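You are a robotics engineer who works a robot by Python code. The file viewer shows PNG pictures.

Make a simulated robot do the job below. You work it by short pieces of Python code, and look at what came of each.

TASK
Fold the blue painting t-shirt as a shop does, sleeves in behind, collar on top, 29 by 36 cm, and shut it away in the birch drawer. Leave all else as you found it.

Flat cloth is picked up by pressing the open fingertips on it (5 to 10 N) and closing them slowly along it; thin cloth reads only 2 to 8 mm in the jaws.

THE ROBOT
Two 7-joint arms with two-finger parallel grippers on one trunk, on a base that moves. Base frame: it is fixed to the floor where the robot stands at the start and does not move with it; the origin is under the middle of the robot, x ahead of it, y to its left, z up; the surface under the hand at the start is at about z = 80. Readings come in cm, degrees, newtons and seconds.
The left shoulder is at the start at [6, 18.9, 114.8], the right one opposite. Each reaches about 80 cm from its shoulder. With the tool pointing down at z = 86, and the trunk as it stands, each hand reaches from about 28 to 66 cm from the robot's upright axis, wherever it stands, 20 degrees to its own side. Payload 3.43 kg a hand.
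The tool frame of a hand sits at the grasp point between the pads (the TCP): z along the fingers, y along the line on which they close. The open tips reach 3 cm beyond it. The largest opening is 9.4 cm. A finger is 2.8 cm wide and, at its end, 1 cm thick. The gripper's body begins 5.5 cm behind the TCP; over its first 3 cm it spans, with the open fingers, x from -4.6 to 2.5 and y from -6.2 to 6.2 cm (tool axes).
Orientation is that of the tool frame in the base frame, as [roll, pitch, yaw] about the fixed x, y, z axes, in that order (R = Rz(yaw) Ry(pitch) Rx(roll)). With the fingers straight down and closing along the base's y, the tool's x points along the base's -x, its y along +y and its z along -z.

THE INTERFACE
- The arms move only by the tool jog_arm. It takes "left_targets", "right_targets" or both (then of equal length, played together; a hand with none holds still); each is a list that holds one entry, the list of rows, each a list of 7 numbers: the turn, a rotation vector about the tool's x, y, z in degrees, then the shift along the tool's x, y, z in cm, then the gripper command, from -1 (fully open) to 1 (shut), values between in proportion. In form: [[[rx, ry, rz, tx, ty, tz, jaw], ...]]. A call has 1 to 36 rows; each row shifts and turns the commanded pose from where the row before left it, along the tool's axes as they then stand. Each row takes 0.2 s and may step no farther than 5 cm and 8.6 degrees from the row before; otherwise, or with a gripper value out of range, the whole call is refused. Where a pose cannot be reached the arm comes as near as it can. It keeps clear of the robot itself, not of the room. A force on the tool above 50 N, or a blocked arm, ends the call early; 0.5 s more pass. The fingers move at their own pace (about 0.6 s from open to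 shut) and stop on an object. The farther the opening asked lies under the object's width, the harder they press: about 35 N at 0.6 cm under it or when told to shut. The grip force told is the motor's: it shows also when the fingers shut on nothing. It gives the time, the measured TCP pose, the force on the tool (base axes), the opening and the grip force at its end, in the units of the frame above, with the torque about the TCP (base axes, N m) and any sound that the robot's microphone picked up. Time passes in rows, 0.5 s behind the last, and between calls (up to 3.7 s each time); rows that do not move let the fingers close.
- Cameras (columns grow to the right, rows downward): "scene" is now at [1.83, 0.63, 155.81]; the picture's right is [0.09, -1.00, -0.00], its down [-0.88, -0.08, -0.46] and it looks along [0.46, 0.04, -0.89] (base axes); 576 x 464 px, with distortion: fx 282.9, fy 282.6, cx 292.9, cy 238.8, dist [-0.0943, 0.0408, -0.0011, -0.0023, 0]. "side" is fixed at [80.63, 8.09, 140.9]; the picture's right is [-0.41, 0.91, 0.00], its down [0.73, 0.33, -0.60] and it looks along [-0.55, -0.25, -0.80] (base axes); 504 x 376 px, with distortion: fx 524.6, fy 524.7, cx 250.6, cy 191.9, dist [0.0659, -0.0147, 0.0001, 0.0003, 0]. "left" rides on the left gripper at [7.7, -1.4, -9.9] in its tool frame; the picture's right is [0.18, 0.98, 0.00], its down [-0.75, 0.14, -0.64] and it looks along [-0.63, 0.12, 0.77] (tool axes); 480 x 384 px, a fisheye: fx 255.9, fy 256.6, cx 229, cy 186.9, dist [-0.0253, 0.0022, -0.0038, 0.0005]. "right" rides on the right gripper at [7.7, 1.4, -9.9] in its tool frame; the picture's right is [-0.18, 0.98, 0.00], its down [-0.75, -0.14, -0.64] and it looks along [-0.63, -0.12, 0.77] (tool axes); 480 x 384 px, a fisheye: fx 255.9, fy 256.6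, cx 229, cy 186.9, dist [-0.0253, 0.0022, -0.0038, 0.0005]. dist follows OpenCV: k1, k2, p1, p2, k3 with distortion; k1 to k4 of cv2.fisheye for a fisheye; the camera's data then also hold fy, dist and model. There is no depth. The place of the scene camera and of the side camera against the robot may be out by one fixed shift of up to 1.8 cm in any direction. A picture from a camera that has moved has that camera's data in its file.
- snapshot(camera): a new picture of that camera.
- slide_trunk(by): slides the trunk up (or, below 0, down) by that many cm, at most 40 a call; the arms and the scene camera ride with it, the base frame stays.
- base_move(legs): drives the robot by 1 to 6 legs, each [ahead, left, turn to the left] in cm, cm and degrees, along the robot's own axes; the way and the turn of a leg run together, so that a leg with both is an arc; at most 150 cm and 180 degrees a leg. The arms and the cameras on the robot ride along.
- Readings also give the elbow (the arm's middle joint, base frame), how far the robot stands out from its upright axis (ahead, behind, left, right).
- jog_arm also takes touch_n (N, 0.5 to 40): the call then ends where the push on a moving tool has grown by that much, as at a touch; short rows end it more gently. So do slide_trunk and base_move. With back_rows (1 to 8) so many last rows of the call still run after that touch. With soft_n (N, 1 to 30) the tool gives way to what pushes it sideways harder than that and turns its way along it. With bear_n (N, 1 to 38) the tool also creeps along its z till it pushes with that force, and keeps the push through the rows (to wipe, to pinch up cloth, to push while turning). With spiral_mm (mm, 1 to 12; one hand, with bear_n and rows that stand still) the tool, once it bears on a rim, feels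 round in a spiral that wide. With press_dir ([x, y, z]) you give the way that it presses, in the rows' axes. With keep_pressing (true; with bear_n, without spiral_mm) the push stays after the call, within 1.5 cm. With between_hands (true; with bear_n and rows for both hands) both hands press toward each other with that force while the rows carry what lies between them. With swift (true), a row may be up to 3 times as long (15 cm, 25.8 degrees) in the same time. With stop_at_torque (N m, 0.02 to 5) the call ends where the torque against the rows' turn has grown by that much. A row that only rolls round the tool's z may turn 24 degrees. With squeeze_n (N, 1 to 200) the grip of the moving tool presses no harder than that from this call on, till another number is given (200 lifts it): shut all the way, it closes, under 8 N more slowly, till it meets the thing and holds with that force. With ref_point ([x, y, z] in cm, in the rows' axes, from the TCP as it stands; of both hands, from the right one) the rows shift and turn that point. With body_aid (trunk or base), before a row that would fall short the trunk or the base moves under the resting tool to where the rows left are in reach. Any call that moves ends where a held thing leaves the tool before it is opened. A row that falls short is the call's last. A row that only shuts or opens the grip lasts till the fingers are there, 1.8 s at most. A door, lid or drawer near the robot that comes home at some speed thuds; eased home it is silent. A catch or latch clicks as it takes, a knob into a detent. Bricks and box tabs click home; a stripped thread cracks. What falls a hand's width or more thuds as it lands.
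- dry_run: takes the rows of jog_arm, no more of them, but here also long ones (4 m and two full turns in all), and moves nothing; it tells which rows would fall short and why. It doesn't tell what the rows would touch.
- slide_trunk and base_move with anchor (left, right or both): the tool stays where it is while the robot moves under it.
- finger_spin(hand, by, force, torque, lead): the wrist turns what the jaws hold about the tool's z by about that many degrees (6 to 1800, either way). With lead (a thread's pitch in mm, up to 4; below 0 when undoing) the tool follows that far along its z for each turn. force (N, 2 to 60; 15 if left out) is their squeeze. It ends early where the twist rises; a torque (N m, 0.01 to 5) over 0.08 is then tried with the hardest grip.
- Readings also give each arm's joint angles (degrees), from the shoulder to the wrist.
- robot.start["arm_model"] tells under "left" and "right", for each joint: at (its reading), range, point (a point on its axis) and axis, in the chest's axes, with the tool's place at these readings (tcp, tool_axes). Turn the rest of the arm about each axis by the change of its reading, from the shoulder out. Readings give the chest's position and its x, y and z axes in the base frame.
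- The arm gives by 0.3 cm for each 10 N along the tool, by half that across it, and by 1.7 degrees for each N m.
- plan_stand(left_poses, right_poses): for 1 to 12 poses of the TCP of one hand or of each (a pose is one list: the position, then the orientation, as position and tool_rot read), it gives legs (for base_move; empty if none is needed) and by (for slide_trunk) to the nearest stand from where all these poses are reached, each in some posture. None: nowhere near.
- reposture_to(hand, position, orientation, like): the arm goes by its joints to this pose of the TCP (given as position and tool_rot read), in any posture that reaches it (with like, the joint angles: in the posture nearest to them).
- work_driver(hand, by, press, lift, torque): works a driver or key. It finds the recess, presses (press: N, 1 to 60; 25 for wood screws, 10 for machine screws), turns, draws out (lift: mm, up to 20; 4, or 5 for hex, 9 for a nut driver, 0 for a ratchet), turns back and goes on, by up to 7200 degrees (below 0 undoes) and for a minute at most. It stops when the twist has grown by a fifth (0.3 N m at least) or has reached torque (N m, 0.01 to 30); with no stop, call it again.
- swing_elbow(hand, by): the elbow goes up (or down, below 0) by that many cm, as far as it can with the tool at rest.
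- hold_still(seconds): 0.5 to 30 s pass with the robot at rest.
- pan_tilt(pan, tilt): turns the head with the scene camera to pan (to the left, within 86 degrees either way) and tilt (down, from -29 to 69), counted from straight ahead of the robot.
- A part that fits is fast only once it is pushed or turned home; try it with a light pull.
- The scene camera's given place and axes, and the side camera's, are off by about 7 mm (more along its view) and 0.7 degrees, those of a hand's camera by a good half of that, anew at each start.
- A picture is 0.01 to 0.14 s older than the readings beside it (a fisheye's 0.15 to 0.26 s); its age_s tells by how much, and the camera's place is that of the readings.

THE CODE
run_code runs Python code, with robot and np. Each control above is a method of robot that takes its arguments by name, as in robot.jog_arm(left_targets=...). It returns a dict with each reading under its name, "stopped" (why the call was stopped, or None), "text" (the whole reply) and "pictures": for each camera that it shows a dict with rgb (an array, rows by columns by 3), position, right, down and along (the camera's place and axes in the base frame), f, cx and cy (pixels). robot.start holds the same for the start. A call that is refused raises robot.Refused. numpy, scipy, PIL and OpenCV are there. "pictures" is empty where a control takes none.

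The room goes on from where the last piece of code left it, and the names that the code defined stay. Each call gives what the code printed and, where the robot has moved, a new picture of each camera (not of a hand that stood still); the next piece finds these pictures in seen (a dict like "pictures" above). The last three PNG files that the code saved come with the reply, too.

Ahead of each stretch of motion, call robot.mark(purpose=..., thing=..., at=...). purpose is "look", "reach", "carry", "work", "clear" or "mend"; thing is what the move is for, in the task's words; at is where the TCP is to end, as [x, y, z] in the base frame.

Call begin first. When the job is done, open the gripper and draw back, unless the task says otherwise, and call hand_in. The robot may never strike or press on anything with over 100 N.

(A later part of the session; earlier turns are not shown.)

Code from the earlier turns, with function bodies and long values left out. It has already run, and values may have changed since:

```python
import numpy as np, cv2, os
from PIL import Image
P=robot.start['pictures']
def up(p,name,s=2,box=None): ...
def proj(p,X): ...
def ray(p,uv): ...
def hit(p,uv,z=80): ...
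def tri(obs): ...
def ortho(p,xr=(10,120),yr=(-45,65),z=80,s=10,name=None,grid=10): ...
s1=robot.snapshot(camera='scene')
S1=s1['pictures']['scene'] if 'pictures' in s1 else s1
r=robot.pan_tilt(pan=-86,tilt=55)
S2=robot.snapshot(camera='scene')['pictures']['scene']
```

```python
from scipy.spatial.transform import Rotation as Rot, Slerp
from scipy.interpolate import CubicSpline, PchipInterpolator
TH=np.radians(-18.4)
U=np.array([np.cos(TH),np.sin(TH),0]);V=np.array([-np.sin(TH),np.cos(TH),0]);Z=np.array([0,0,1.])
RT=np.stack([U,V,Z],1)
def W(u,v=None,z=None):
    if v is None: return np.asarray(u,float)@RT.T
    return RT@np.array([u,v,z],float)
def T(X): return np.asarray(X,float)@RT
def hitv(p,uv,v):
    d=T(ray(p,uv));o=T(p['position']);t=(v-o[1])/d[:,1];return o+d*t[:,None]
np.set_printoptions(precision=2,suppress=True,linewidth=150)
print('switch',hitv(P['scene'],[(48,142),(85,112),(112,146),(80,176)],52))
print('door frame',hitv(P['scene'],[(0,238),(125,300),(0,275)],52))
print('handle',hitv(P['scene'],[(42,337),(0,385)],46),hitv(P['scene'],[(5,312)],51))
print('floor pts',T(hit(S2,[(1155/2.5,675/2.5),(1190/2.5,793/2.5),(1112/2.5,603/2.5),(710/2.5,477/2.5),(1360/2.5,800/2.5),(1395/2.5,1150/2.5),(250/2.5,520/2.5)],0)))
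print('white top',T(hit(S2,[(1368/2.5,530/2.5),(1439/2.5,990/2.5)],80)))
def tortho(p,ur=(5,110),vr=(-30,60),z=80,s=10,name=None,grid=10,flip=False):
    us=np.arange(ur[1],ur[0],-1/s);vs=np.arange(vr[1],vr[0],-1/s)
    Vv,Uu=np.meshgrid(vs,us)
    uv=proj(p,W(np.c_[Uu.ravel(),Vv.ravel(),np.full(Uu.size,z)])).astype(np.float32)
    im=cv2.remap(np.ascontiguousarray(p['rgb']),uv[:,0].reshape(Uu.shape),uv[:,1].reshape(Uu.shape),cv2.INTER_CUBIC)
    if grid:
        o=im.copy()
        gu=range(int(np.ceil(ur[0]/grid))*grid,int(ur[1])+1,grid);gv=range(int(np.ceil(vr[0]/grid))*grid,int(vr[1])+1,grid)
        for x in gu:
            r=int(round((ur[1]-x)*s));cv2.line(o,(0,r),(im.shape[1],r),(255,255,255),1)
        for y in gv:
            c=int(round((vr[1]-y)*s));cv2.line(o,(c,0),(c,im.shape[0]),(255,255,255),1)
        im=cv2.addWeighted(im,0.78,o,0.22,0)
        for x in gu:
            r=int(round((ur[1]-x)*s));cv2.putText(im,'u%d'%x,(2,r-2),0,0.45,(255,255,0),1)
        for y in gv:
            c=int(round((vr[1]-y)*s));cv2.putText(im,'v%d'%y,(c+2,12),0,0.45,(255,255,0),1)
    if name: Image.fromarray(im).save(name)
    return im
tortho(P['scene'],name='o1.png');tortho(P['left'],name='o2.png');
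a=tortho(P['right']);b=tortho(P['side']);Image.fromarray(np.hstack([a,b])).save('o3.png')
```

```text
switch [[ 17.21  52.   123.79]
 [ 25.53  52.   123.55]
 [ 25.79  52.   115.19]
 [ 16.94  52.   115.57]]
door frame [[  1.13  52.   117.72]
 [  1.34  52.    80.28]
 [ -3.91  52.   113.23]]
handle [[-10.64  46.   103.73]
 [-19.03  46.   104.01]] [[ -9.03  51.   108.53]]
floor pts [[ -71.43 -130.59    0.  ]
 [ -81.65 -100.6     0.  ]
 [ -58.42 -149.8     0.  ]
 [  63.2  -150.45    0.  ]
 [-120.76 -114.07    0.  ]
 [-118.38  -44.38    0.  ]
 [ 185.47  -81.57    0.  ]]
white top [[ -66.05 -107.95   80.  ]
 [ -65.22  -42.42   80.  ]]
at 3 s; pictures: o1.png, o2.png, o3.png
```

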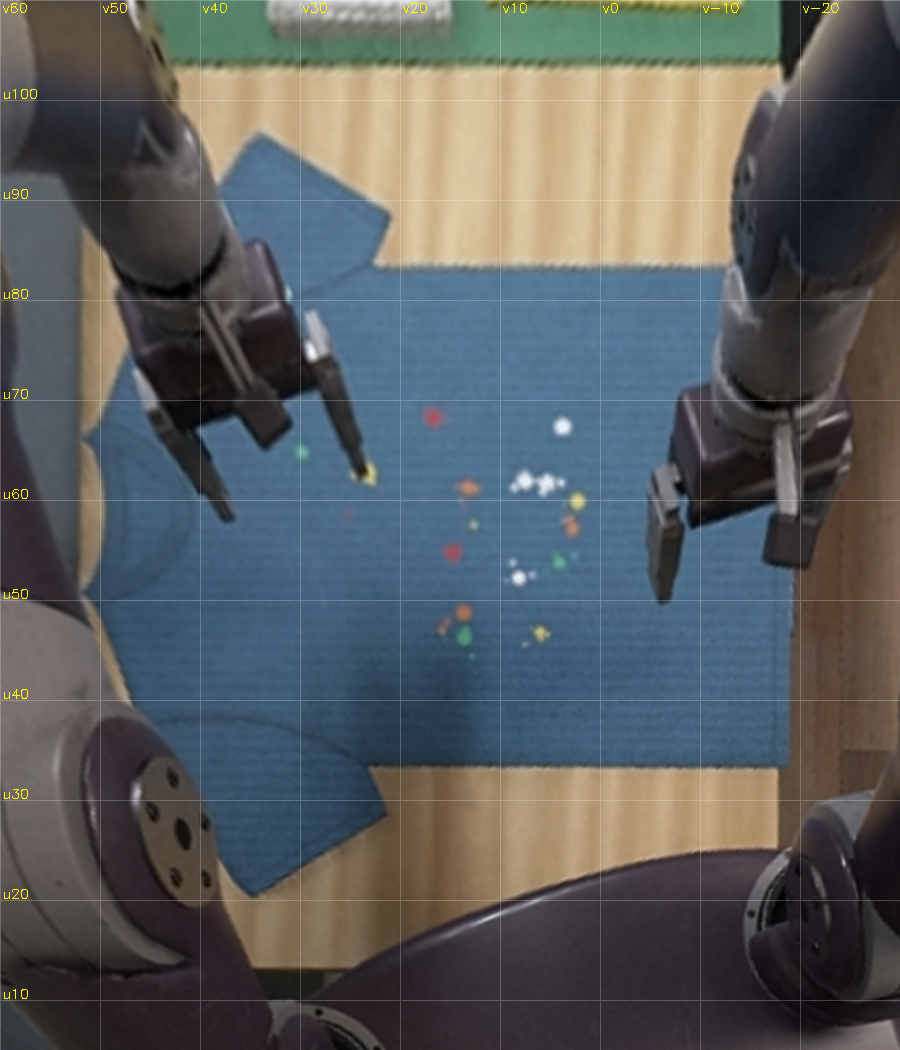

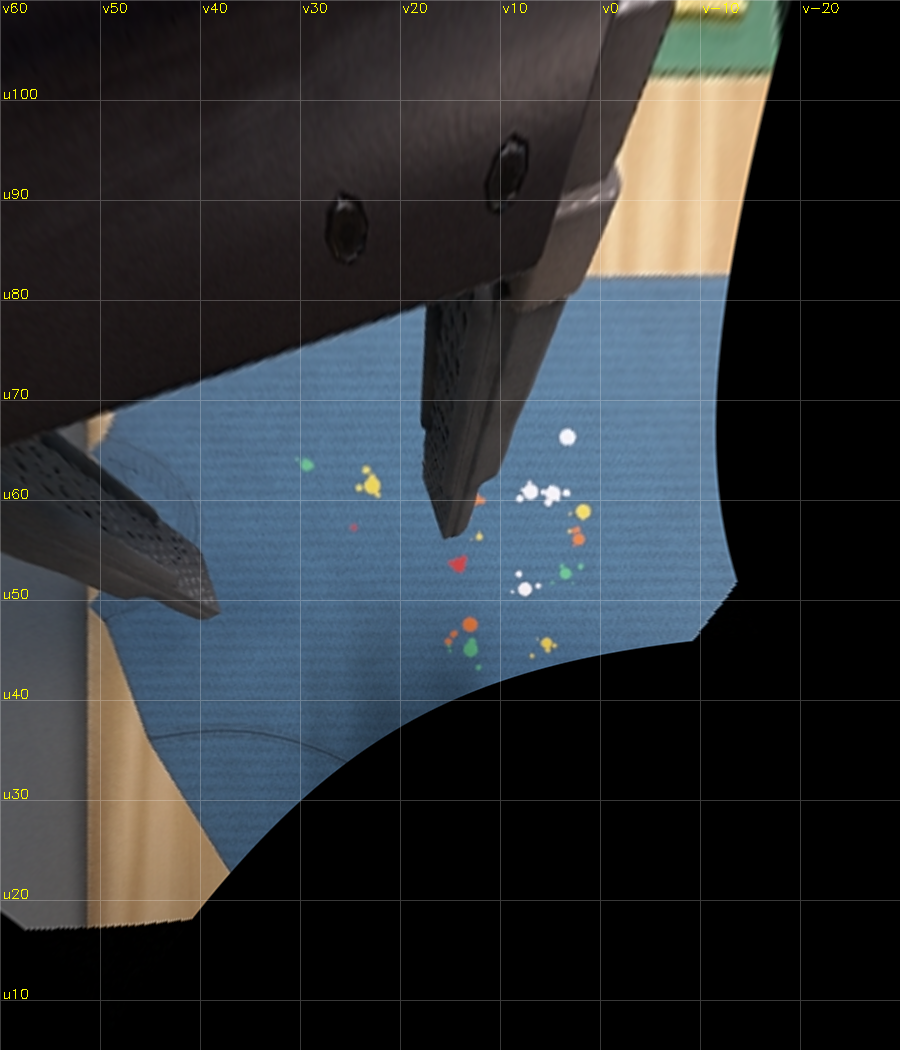

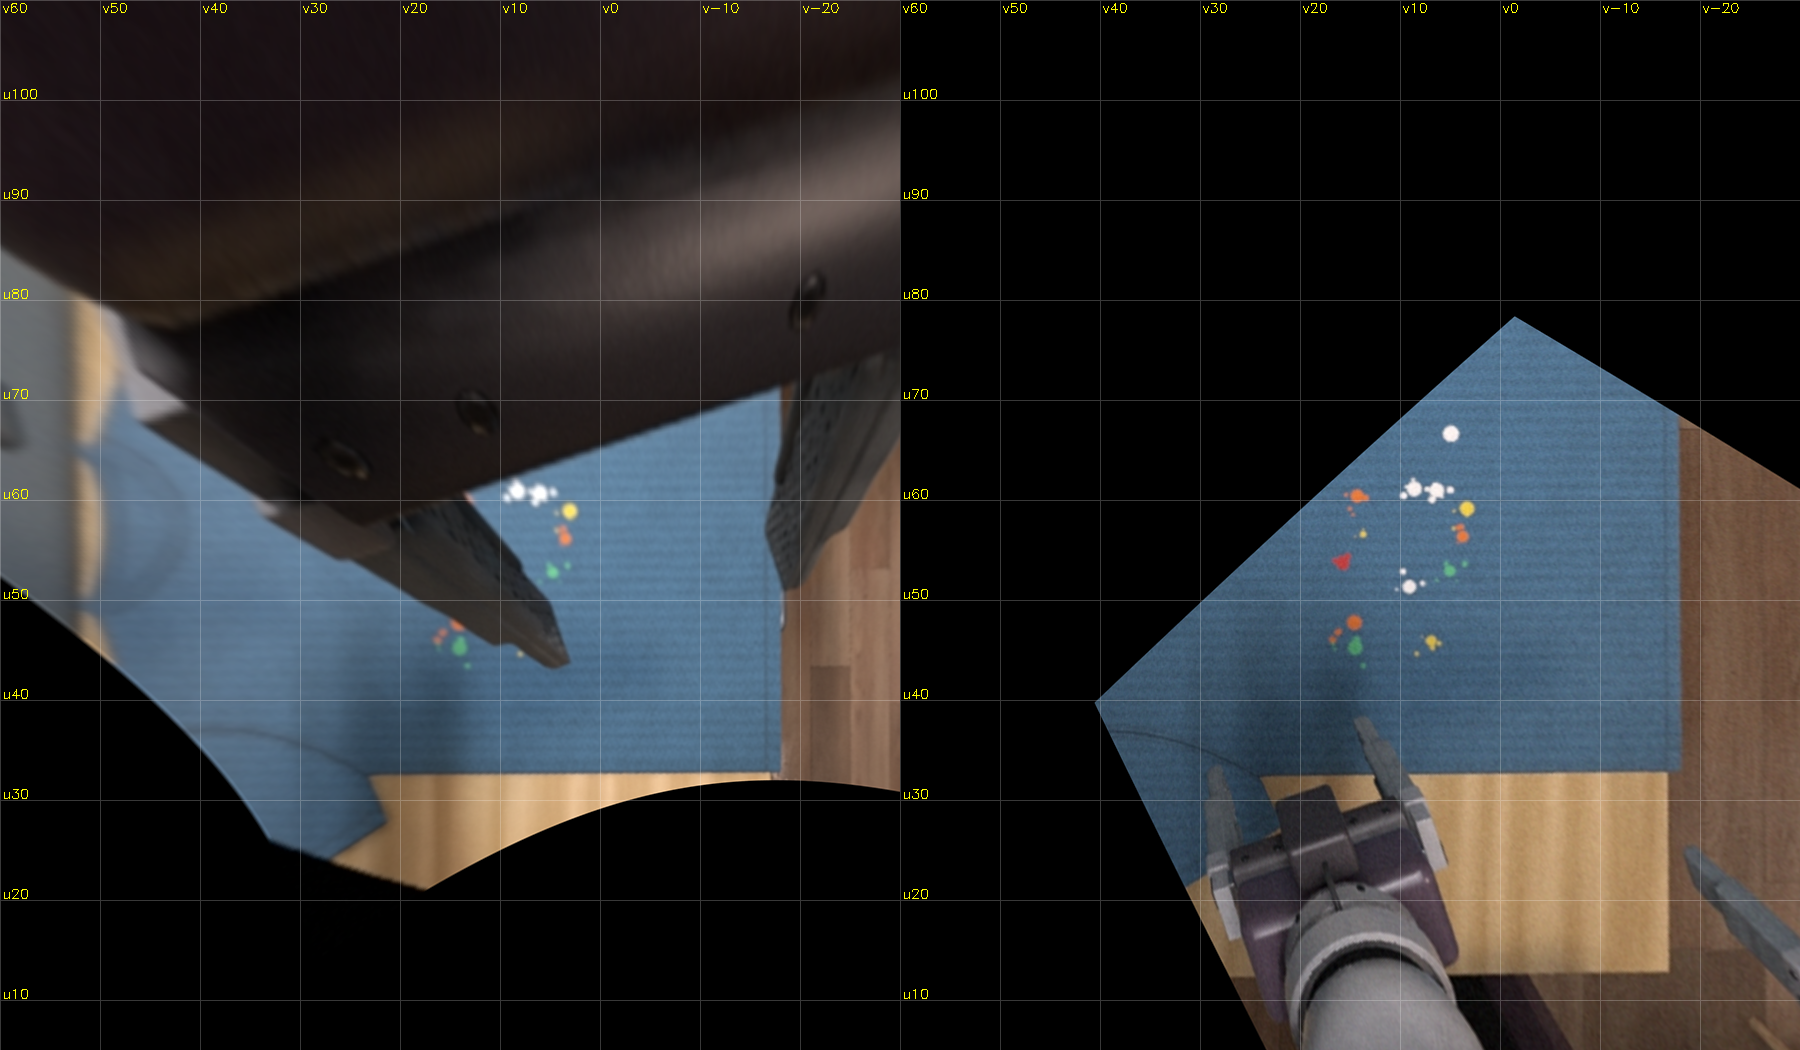

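```python
last=r
def Rof(rpy): return Rot.from_euler('xyz',rpy,degrees=True).as_matrix()
def pose(h,rd=None):
    rd=rd or last
    return np.array(rd[h+'_position'],float),Rof(rd[h+'_tool_rot'])
def tpose(h,rd=None):
    p,R=pose(h,rd);return T(p),RT.T@R
def Rx(a): return Rot.from_euler('x',a,degrees=True).as_matrix()
def Ry(a): return Rot.from_euler('y',a,degrees=True).as_matrix()
def Rz(a): return Rot.from_euler('z',a,degrees=True).as_matrix()
def ori(xdir,tu=0,tv=0):
    """tool down, tool x pointing at angle xdir (deg, from +u toward +v); fingers then lean toward +v by tv and toward +u by tu (table axes)"""
    c,s=np.cos(np.radians(xdir)),np.sin(np.radians(xdir))
    x=np.array([c,s,0]);z=np.array([0,0,-1.]);y=np.cross(z,x)
    return Ry(-tu)@Rx(tv)@np.stack([x,y,z],1)
def jaw(gap): return float(np.clip(1-2*gap/9.4,-1,1))
def rows_from(start,poses):
    p,R=start;out=[]
    for q,Q,j in poses:
        out.append([*map(float,np.degrees(Rot.from_matrix(R.T@Q).as_rotvec())),*map(float,R.T@(np.asarray(q)-p)),float(j)])
        p,R=np.asarray(q,float),Q
    return out
def dry(L=None,Rr=None,frame=tpose):
    kw={}
    if L: kw['left_targets']=[rows_from(frame('left'),L)]
    if Rr: kw['right_targets']=[rows_from(frame('right'),Rr)]
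    d=robot.dry_run(**kw);print(d['text']);return d
# robot-relative test (ahead,left,z), the robot now standing at the origin
def tst(a,z,t,dl=0):
    return ((a,34.3+dl,z),ori(-90,t,12),1),((a,-26.2+dl,z),ori(-90,t,0),1)
seq=[tst(53,90,0),tst(53,83,0),tst(48,108,25,-1.5),tst(43,135,55,-1.5),tst(55,124,45,-1.5),tst(66,113,35,-1.5),tst(48,113,35,-1.5),tst(31,113,35,-1.5),tst(46,98,15,-1.5),tst(60,83,0,-1.5)]
d=dry([s[0] for s in seq],[s[1] for s in seq],pose)
print({k:v for k,v in d.items() if k!='text'})
```

```text
left hand would fall short: row 8 (row 8: joint 2, 4 at its end (1 is at the shoulder); short by 0.4 cm and 0.0 degrees; another posture of the arm reaches the last pose; with body_aid the robot looks for a place from which the rows are in reach)
right hand would fall short: row 8 (row 8: joint 2, 4 at its end (1 is at the shoulder); short by 1.3 cm and 0.0 degrees; another posture of the arm reaches the last pose; with body_aid the robot looks for a place from which the rows are in reach)
{'stopped': None, 'left hand would fall short': 'row 8 (row 8: joint 2, 4 at its end (1 is at the shoulder); short by 0.4 cm and 0.0 degrees; another posture of the arm reaches the last pose; with body_aid the robot looks for a place from which the rows are in reach)', 'right hand would fall short': 'row 8 (row 8: joint 2, 4 at its end (1 is at the shoulder); short by 1.3 cm and 0.0 degrees; another posture of the arm reaches the last pose; with body_aid the robot looks for a place from which the rows are in reach)', 'pictures': {}}
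at 3 s; pictures: scene, side
```

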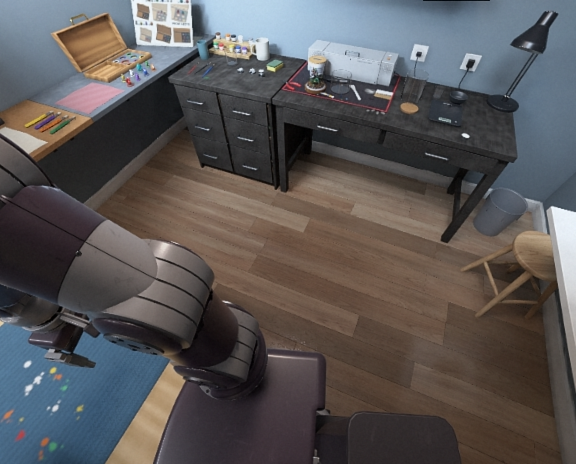

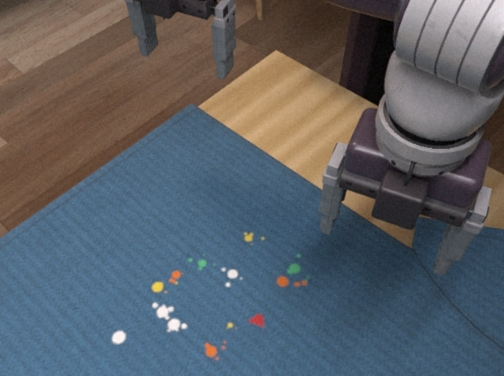

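```python
def t1(seq):
    s=[tst(*q,-1.5) for q in seq]
    kw=dict(left_targets=[rows_from(pose('left'),[k[0] for k in s])],right_targets=[rows_from(pose('right'),[k[1] for k in s])])
    d=robot.dry_run(**kw);print(seq[1:],'->',d['text'].replace('\n',' | ').replace('; with body_aid the robot looks for a place from which the rows are in reach','')[:420])
for q in [(36,135,45),(38,135,50),(40,135,55),(32,135,35),(36,137,55),(40,137,60)]:
    t1([(53,90,0),(45,112,25),q])
for q in [(62,83,0),(64,83,0),(64,83,8),(68,83,15)]:
    t1([(53,90,0),q])
for q in [(68,108,30),(70,108,35),(68,105,25),(72,103,35),(30,105,25),(28,105,20),(34,108,35)]:
    t1([(53,90,0),q])
```

```text
[(45, 112, 25), (36, 135, 45)] -> every row is in reach
[(45, 112, 25), (38, 135, 50)] -> every row is in reach
[(45, 112, 25), (40, 135, 55)] -> every row is in reach
[(45, 112, 25), (32, 135, 35)] -> left hand would fall short: row 3 (row 3: joint 6 at its end (1 is at the shoulder); short by 2.6 cm and 1.0 degrees; the last pose is in reach with the trunk moved by 5.0 cm) | right hand would fall short: row 3 (row 3: joint 6 at its end (1 is at the shoulder); short by 6.5 cm and 3.0 degrees; another posture of the arm reaches the last pose)
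[(45, 112, 25), (36, 137, 55)] -> every row is in reach
[(45, 112, 25), (40, 137, 60)] -> every row is in reach
[(62, 83, 0)] -> every row is in reach
[(64, 83, 0)] -> left hand would fall short: row 2 (row 2: joint 6 at its end (1 is at the shoulder); short by 2.6 cm and 0.0 degrees; no clear posture reaches the last pose from here; it does with the base 10.0 cm ahead and 0.0 to the left; it does with the tool turned by [0.0, -15.0, -3.0] degrees about the base axes) | right hand would fall short: row 2 (row 2: joint 6 at its end (1 is at the shoulder); short by 2.8 cm and 0.0 deg
[(64, 83, 8)] -> every row is in reach
[(68, 83, 15)] -> every row is in reach
[(68, 108, 30)] -> every row is in reach
[(70, 108, 35)] -> every row is in reach
[(68, 105, 25)] -> every row is in reach
[(72, 103, 35)] -> every row is in reach
[(30, 105, 25)] -> every row is in reach
[(28, 105, 20)] -> every row is in reach
[(34, 108, 35)] -> right hand would fall short: row 2 (row 2: joint 2, 7 at its end (1 is at the shoulder); short by 3.1 cm and 5.0 degrees; another posture of the arm reaches the last pose)
at 3 s; pictures: scene, side
```

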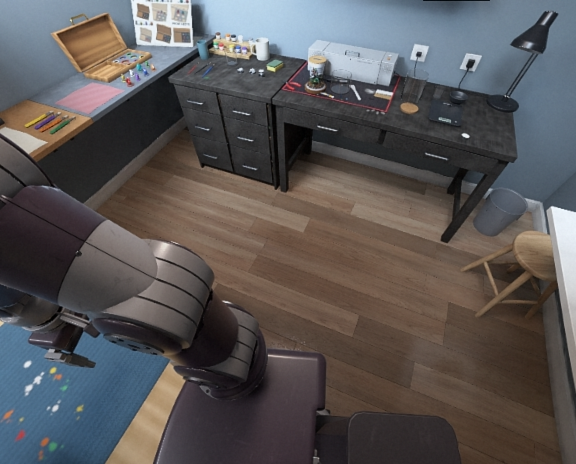

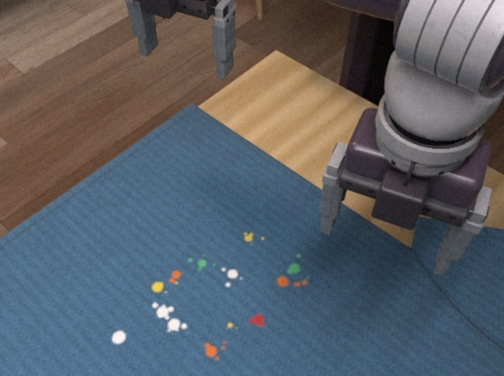

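```python
def stand(rd=None):
    rd=rd or last
    x,y,h=rd['robot x, y, heading'];q=T([x,y,0]);return np.array([q[0],q[1],h-np.degrees(TH)])
def leg(a,b):
    """leg from stand a to stand b (u,v,heading in table axes)"""
    th=np.radians(b[2]-a[2]);d=Rz(-a[2])[:2,:2]@(np.array(b[:2],float)-np.array(a[:2],float))
    M=np.eye(2) if abs(th)<1e-6 else np.array([[np.sin(th),np.cos(th)-1],[1-np.cos(th),np.sin(th)]])/th
    q=np.linalg.solve(M,d);return [float(q[0]),float(q[1]),float(b[2]-a[2])]
def show(rd=None):
    rd=rd or last
    print('t',rd['time'],'stopped:',rd['stopped'],'stand',stand(rd),'chest z',rd['chest position'][2],'out',rd['stands out'])
    for h in('left','right'):
        p,R=tpose(h,rd)
        print(h,'p',p,'z',R[:,2],'x',R[:,0],'F',T(rd[h+'_ft_force']),'gap',rd[h+'_finger_gap'],'grip',rd[h+'_grasp_force'],'q',rd[h+'_joint angles'])
    known=('time','left_','right_','trunk travel','robot x','stands out','chest','head pan')
    for l in rd['text'].split('\n'):
        if not l.startswith(known): print('  >>',l)
def snap(c): return robot.snapshot(camera=c)['pictures'][c]
print(stand(),leg(stand(),(-17,11,0)))
robot.mark(purpose="reach",thing="blue painting t-shirt",at=list(map(float,W(42.9,45.3,83))))
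last=robot.pan_tilt(pan=0,tilt=55)
last=robot.base_move(legs=[leg(stand(),(-17,11,0))]);show()
S3=snap('scene');tortho(S3,name='o1.png');up(S3,'s.png',2)
```

```text
[-0.29  0.03 18.5 ] [-14.789283840533592, 13.572929541523946, -18.500000000000004]
t 6.8 stopped: None stand [-16.42  10.98  -0.5 ] chest z 114.77 out [56.0, 26.0, 27.0, 28.0]
left p [ 35.09  18.67 101.13] z [-0.01  0.   -1.  ] x [-1.    0.01  0.01] F [ 0.32 -0.32 -0.2 ] gap 9.41 grip 0.1 q [-13.6, 39.2, 3.7, 86.6, 0.0, 50.8, 13.7]
right p [ 19.39 -10.57 101.26] z [ 0.  0. -1.] x [-1.    0.01 -0.  ] F [0.51 0.06 0.  ] gap 9.41 grip 0.0 q [4.8, 9.4, 16.0, 123.4, 0.2, 30.8, -4.8]
at 7 s; pictures: scene, right, left, side, o1.png, s.png
```

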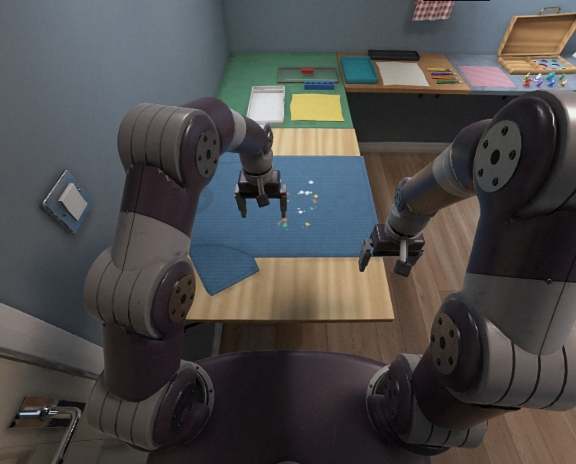

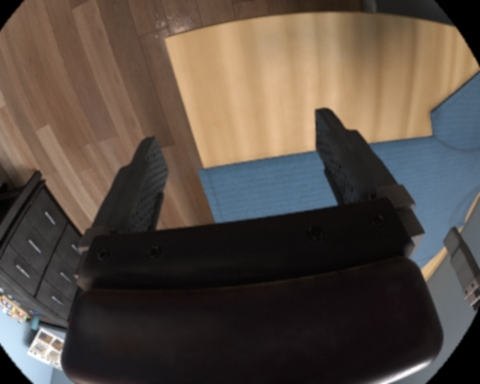

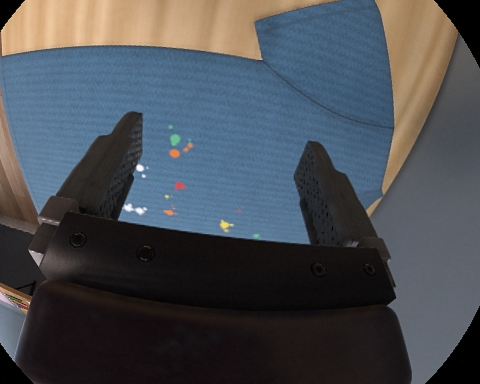

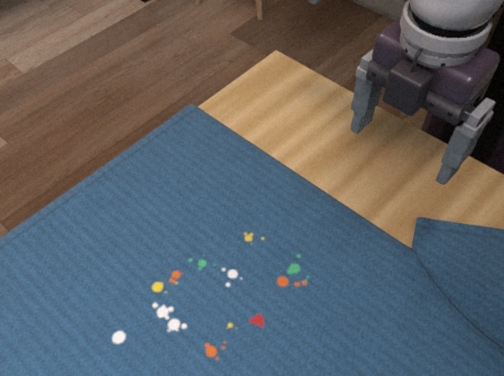

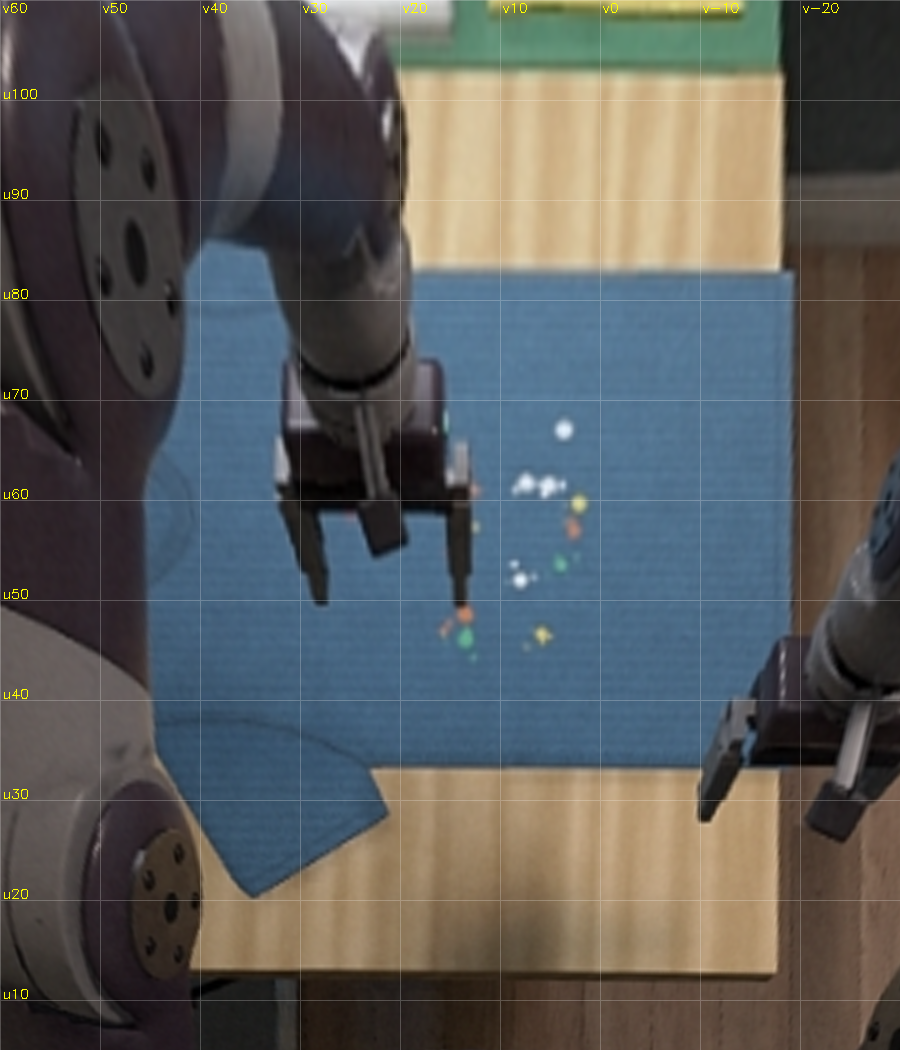

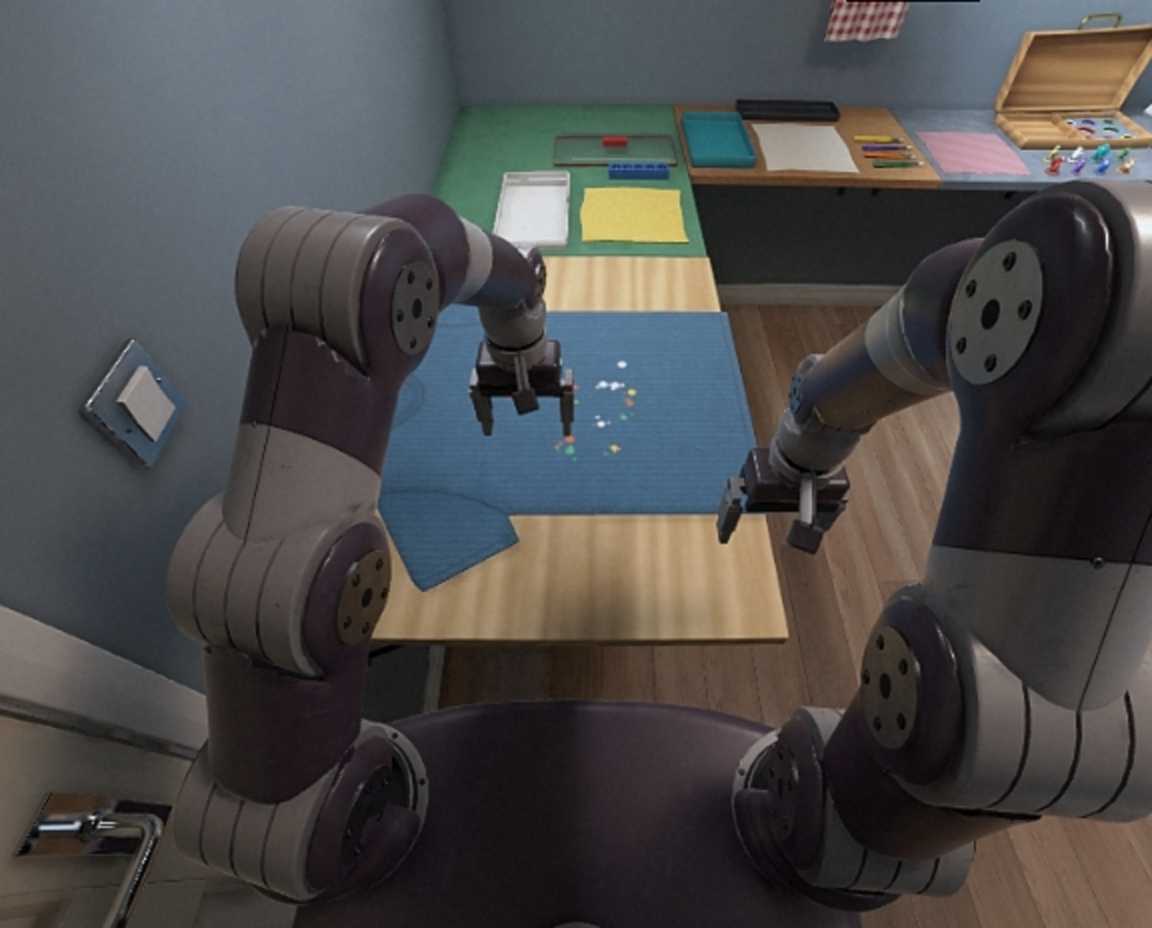

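```python
JAW={'left':-1.0,'right':-1.0}
def interp(start,wps,ts,knots=None):
    Ps=np.array([start[0]]+[w[0] for w in wps],float);Rs=[start[1]]+[w[1] for w in wps];Js=[start[2]]+[w[2] for w in wps]
    k=knots
    pos=PchipInterpolator(k,Ps,axis=0)(ts) if len(k)>2 else np.array([Ps[0]+(Ps[1]-Ps[0])*t for t in ts])
    Rr=Slerp(k,Rot.from_matrix(np.array(Rs)))(np.clip(ts,0,1)).as_matrix()
    jj=np.interp(ts,k,Js)
    return [(pos[i],Rr[i],jj[i]) for i in range(len(ts))]
def plan(L=None,Rr=None,n=None,step=3.0,ang=6.5,ease=0.6,tail=0,starts=None):
    H={h:w for h,w in(('left',L),('right',Rr)) if w}
    st={h:(starts[h] if starts and h in starts else (*tpose(h),JAW[h])) for h in H}
    m=len(next(iter(H.values())));seg=np.zeros(m)
    for h,w in H.items():
        a=[st[h]]+list(w)
        for i in range(m):
            d=np.linalg.norm(np.asarray(a[i+1][0],float)-np.asarray(a[i][0],float))/step
            an=np.degrees(Rot.from_matrix(a[i][1].T@a[i+1][1]).magnitude())/ang
            seg[i]=max(seg[i],d,an,abs(a[i+1][2]-a[i][2])*2,1e-3)
    k=np.r_[0,np.cumsum(seg)]/seg.sum()
    if n is None: n=int(min(36-tail,max(2,np.ceil(seg.sum()*1.15))))
    s=np.arange(1,n+1)/n
    ts=s-ease*np.sin(2*np.pi*s)/(2*np.pi)*0.6
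    out={}
    for h,w in H.items():
        ps=interp(st[h],w,ts,k);ps+= [ps[-1]]*tail
        out[h+'_targets']=[rows_from(st[h][:2],ps)]
    return out
def check(kw):
    for k,v in kw.items():
        a=np.array(v[0]);print(k,len(a),'max ang %.1f step %.1f'%(np.linalg.norm(a[:,:3],axis=1).max(),np.linalg.norm(a[:,3:6],axis=1).max()))
    d=robot.dry_run(**kw);print(d['text']);return 'fall short' not in d['text']
def run(kw,**opt):
    global last
    last=robot.jog_arm(**kw,**opt)
    for h in JAW:
        if h+'_targets' in kw: JAW[h]=kw[h+'_targets'][0][-1][6]
    show();return last
def tip(p,R): return np.asarray(p,float)-3*R[:,2]   # TCP for a given fingertip centre
oL=ori(-90,0,12);oR=ori(-90,0,0)
g=jaw(5.5)
kw=plan([(tip((42.9,44.6,85.5),oL),oL,g)],[(tip((42.9,-15.0,85.5),oR),oR,g)])
if check(kw):
    run(kw)
    pl=snap('left');pr=snap('right')
    a=tortho(pl,(25,65),(25,60),s=20,grid=5);b=tortho(pr,(25,65),(-30,5),s=20,grid=5)
    Image.fromarray(np.hstack([a,b])).save('o1.png')
    up(np.hstack([pl['rgb'],pr['rgb']]),'h.png',2)
```

```text
left_targets 17 max ang 7.3 step 2.3
right_targets 17 max ang 7.2 step 2.2
every row is in reach
t 11.4 stopped: None stand [-16.44  11.    -0.5 ] chest z 114.76 out [64.0, 26.0, 36.0, 36.0]
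left p [42.58 44.14 88.59] z [ 0.    0.2  -0.98] x [ 0.   -0.98 -0.2 ] F [-0.16 -0.16  0.1 ] gap 5.61 grip 0.0 q [11.0, 65.6, 4.0, 60.6, -15.5, 48.3, 89.7]
right p [ 42.65 -14.8   88.88] z [ 0. -0. -1.] x [-0. -1.  0.] F [-0.03  0.09 -0.1 ] gap 5.61 grip 0.1 q [7.3, 64.3, 4.2, 61.3, 0.0, 49.9, -97.5]
  >> left joints allow a turn about the tool's z of: [260.0, -80.0]
  >> right joints allow a turn about the tool's z of: [270.0, -70.0]
at 11 s; pictures: scene, right, left, side, o1.png, h.png
```

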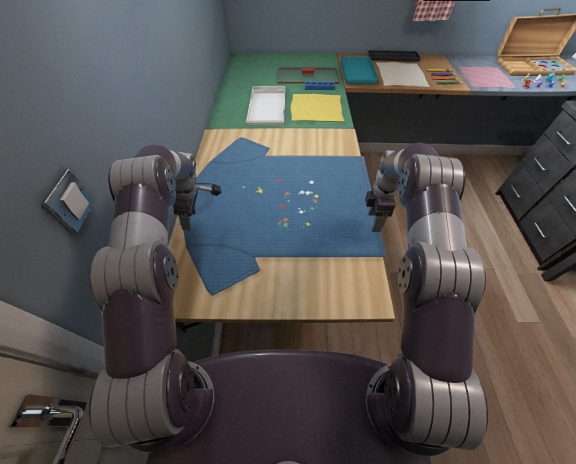

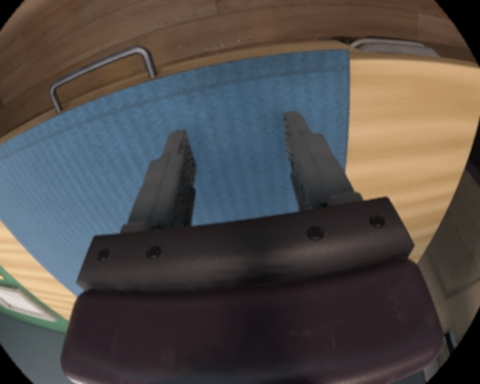

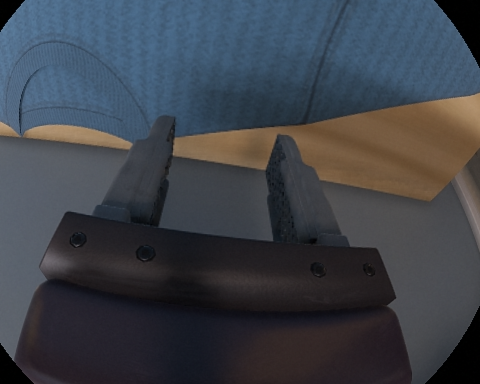

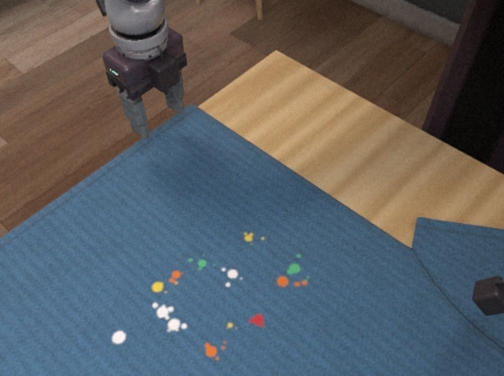

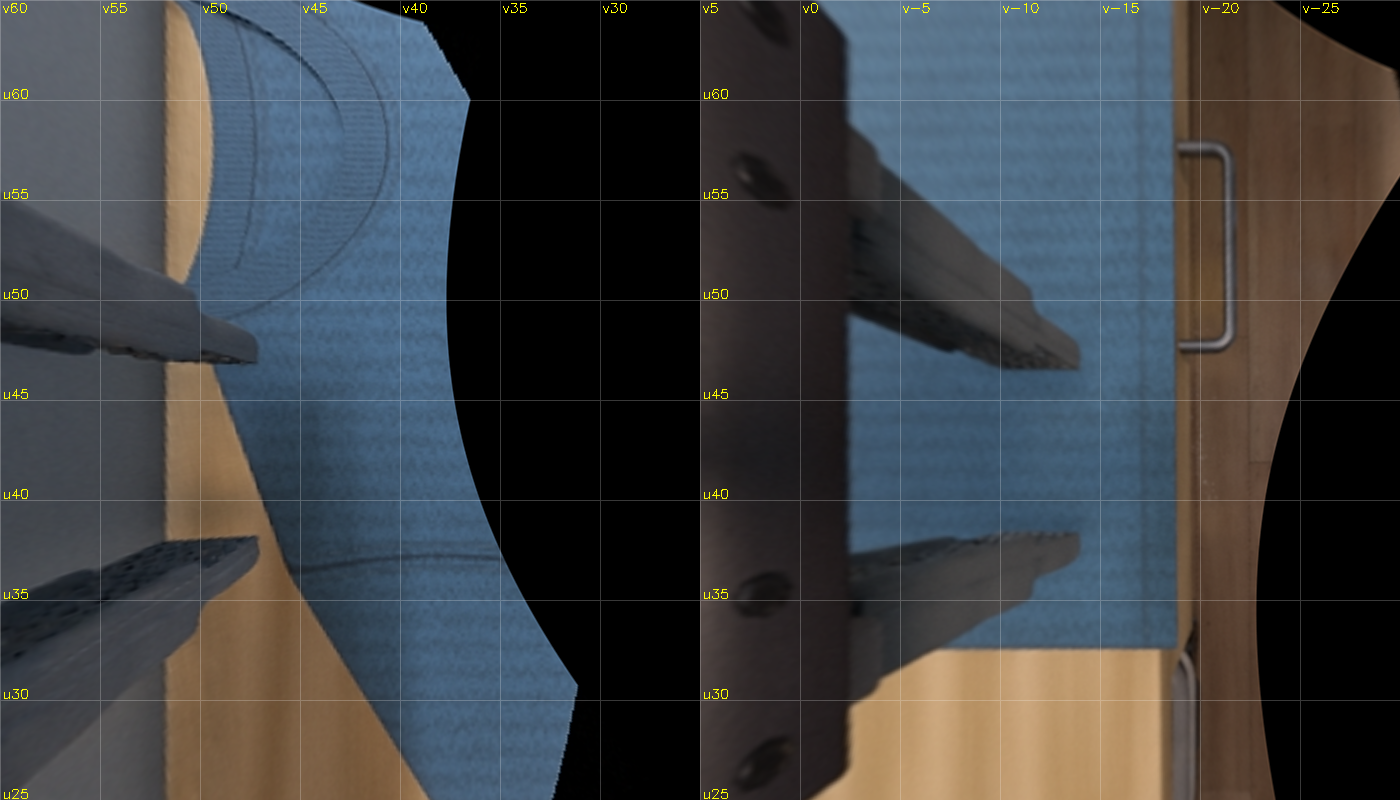

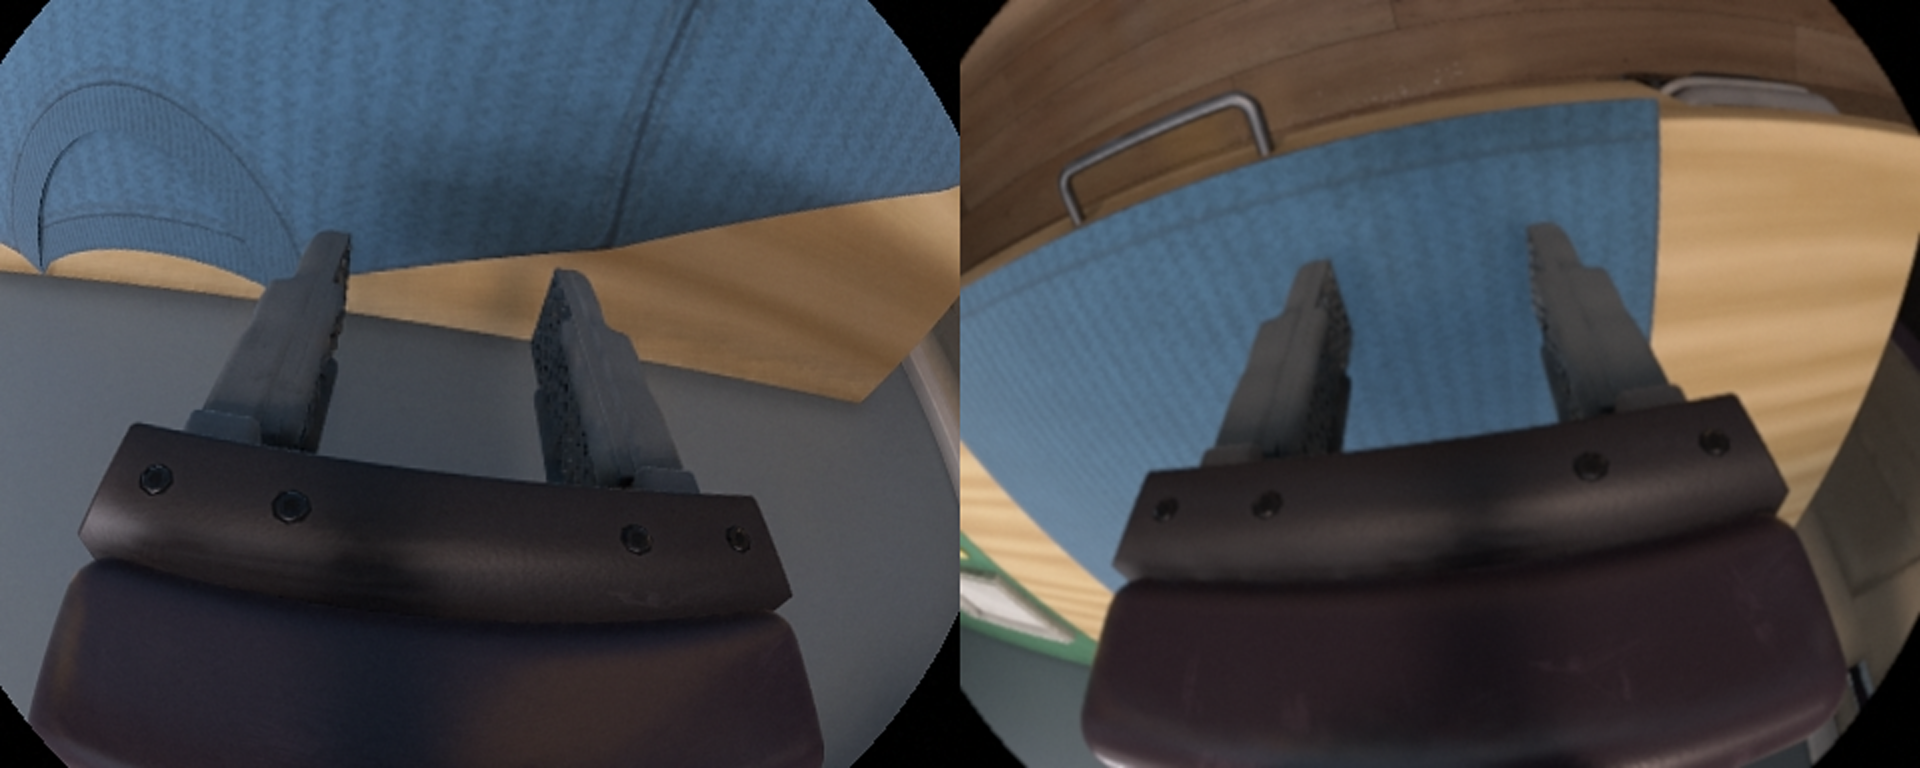

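```python
up(pl,'c.png',6,(0,20,200,160))
kw=plan([(tip((42.8,45.4,81.0),oL),oL,g)],[(tip((42.8,-16.1,80.8),oR),oR,g)],step=1.5)
run(kw)
def still(n,j): return [[0,0,0,0,0,0,j]]*n
run(dict(left_targets=[still(7,g)],right_targets=[still(7,g)]),bear_n=7)
```

```text
t 13.1 stopped: None stand [-16.44  11.    -0.5 ] chest z 114.76 out [64.0, 26.0, 37.0, 37.0]
left p [42.78 44.82 83.89] z [ 0.    0.21 -0.98] x [-0.   -0.98 -0.21] F [0.13 0.25 0.1 ] gap 5.61 grip 0.1 q [11.5, 72.8, 4.1, 55.2, -16.3, 46.5, 89.8]
right p [ 42.78 -16.11  83.73] z [ 0.  0. -1.] x [ 0.01 -1.    0.  ] F [-0.06 -0.13  0.1 ] gap 5.29 grip 0.0 q [8.7, 71.8, 4.6, 56.0, 0.1, 47.3, -99.5]
  >> left joints allow a turn about the tool's z of: [260.0, -80.0]
  >> right joints allow a turn about the tool's z of: [270.0, -70.0]
t 14.9 stopped: None stand [-16.44  11.    -0.5 ] chest z 114.76 out [64.0, 26.0, 37.0, 37.0]
left p [42.81 44.97 83.24] z [ 0.    0.21 -0.98] x [-0.   -0.98 -0.21] F [-0.6  -0.09  6.8 ] gap 5.33 grip 0.9 q [11.7, 74.6, 3.7, 53.4, -16.1, 47.0, 89.4]
right p [ 42.88 -16.13  83.41] z [ 0.01 -0.   -1.  ] x [ 0.01 -1.    0.  ] F [-0.03  0.41  7.3 ] gap 5.29 grip 0.9 q [8.7, 72.9, 4.3, 54.9, 0.0, 47.5, -99.4]
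  >> left joints allow a turn about the tool's z of: [260.0, -80.0]
  >> right joints allow a turn about the tool's z of: [270.0, -70.0]
at 15 s; pictures: scene, right, left, side, c.png
```

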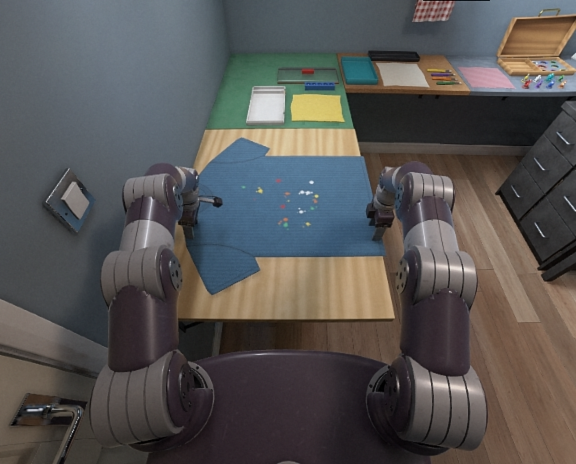

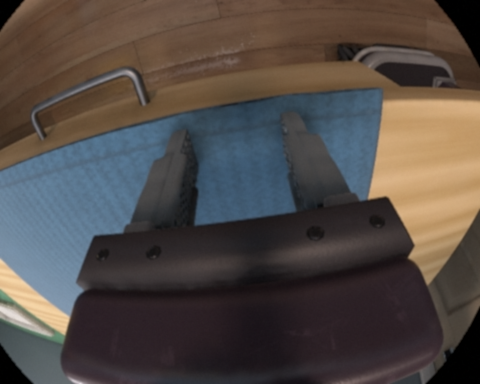

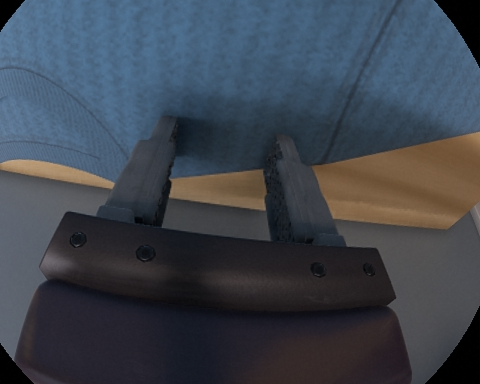

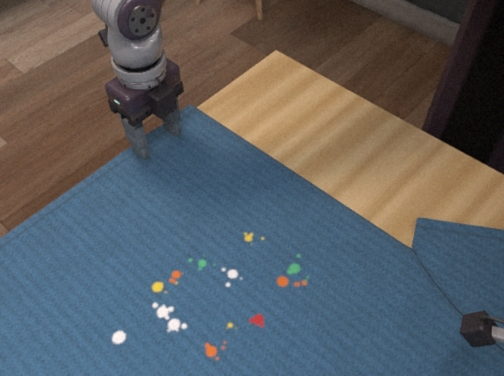

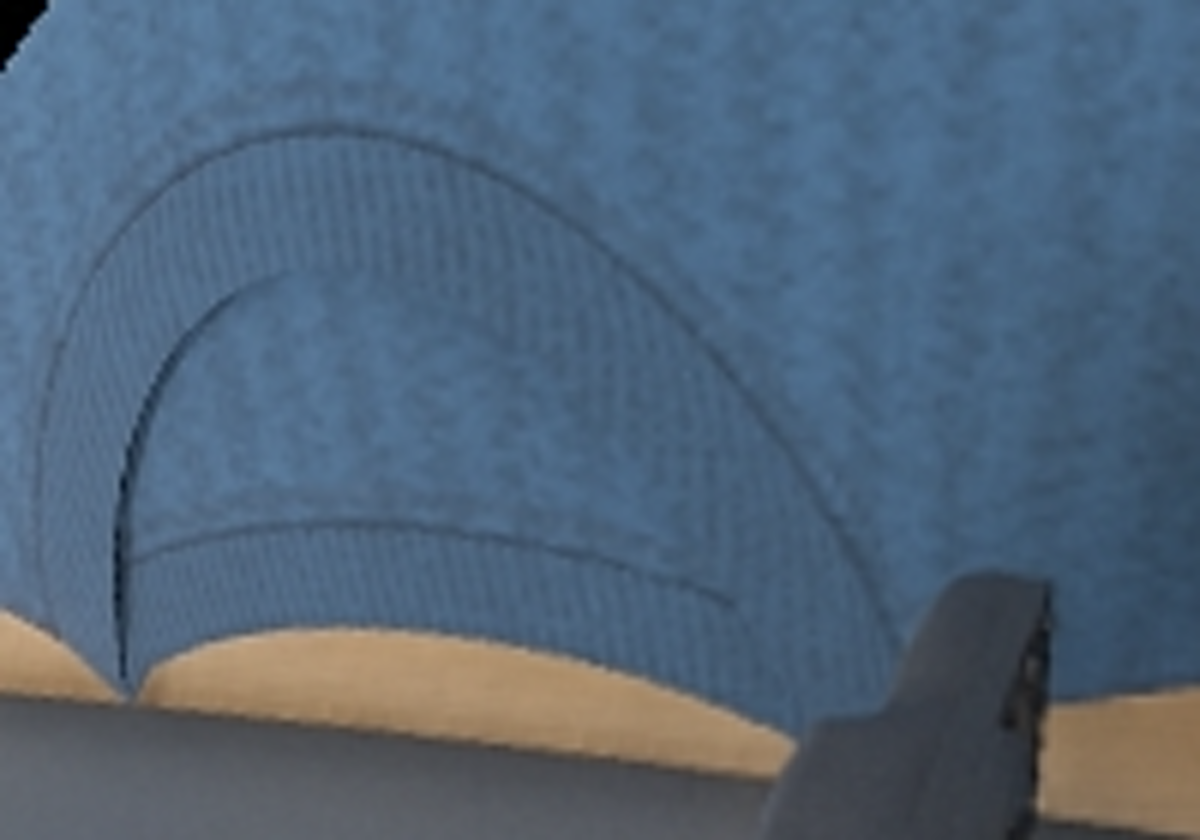

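```python
def closing(j0,n=12): return [[0,0,0,0,0,0,float(j)] for j in np.linspace(j0,1,n+1)[1:]]+still(2,1.0)
run(dict(left_targets=[closing(g)],right_targets=[closing(g)]),bear_n=7)
pl=snap('left');pr=snap('right')
a=cv2.resize(pl['rgb'][20:230,110:370],None,fx=3.5,fy=3.5,interpolation=cv2.INTER_CUBIC);b=cv2.resize(pr['rgb'][20:230,110:370],None,fx=3.5,fy=3.5,interpolation=cv2.INTER_CUBIC)
Image.fromarray(np.hstack([a,b])).save('h.png')
```

```text
t 19.8 stopped: stopped in row 11 (left hand): the held thing left the tool; the commanded pose is now the measured one stand [-16.44  11.    -0.5 ] chest z 114.76 out [64.0, 26.0, 37.0, 37.0]
left p [42.9  44.97 83.29] z [-0.    0.2  -0.98] x [-0.   -0.98 -0.2 ] F [ 0.03 -0.41  1.8 ] gap 0.57 grip 2.9 q [11.8, 74.4, 3.8, 53.4, -15.8, 47.2, 89.1]
right p [ 42.89 -16.13  83.5 ] z [ 0.01 -0.   -1.  ] x [ 0.01 -1.    0.  ] F [0.54 0.6  1.  ] gap 1.05 grip 11.4 q [8.6, 72.0, 4.8, 55.8, -0.1, 46.5, -99.3]
  >> left joints allow a turn about the tool's z of: [260.0, -80.0]
  >> right joints allow a turn about the tool's z of: [270.0, -70.0]
  >> stopped in row 11 (left hand): the held thing left the tool; the commanded pose is now the measured one
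at 20 s; pictures: scene, right, left, side, h.png
```

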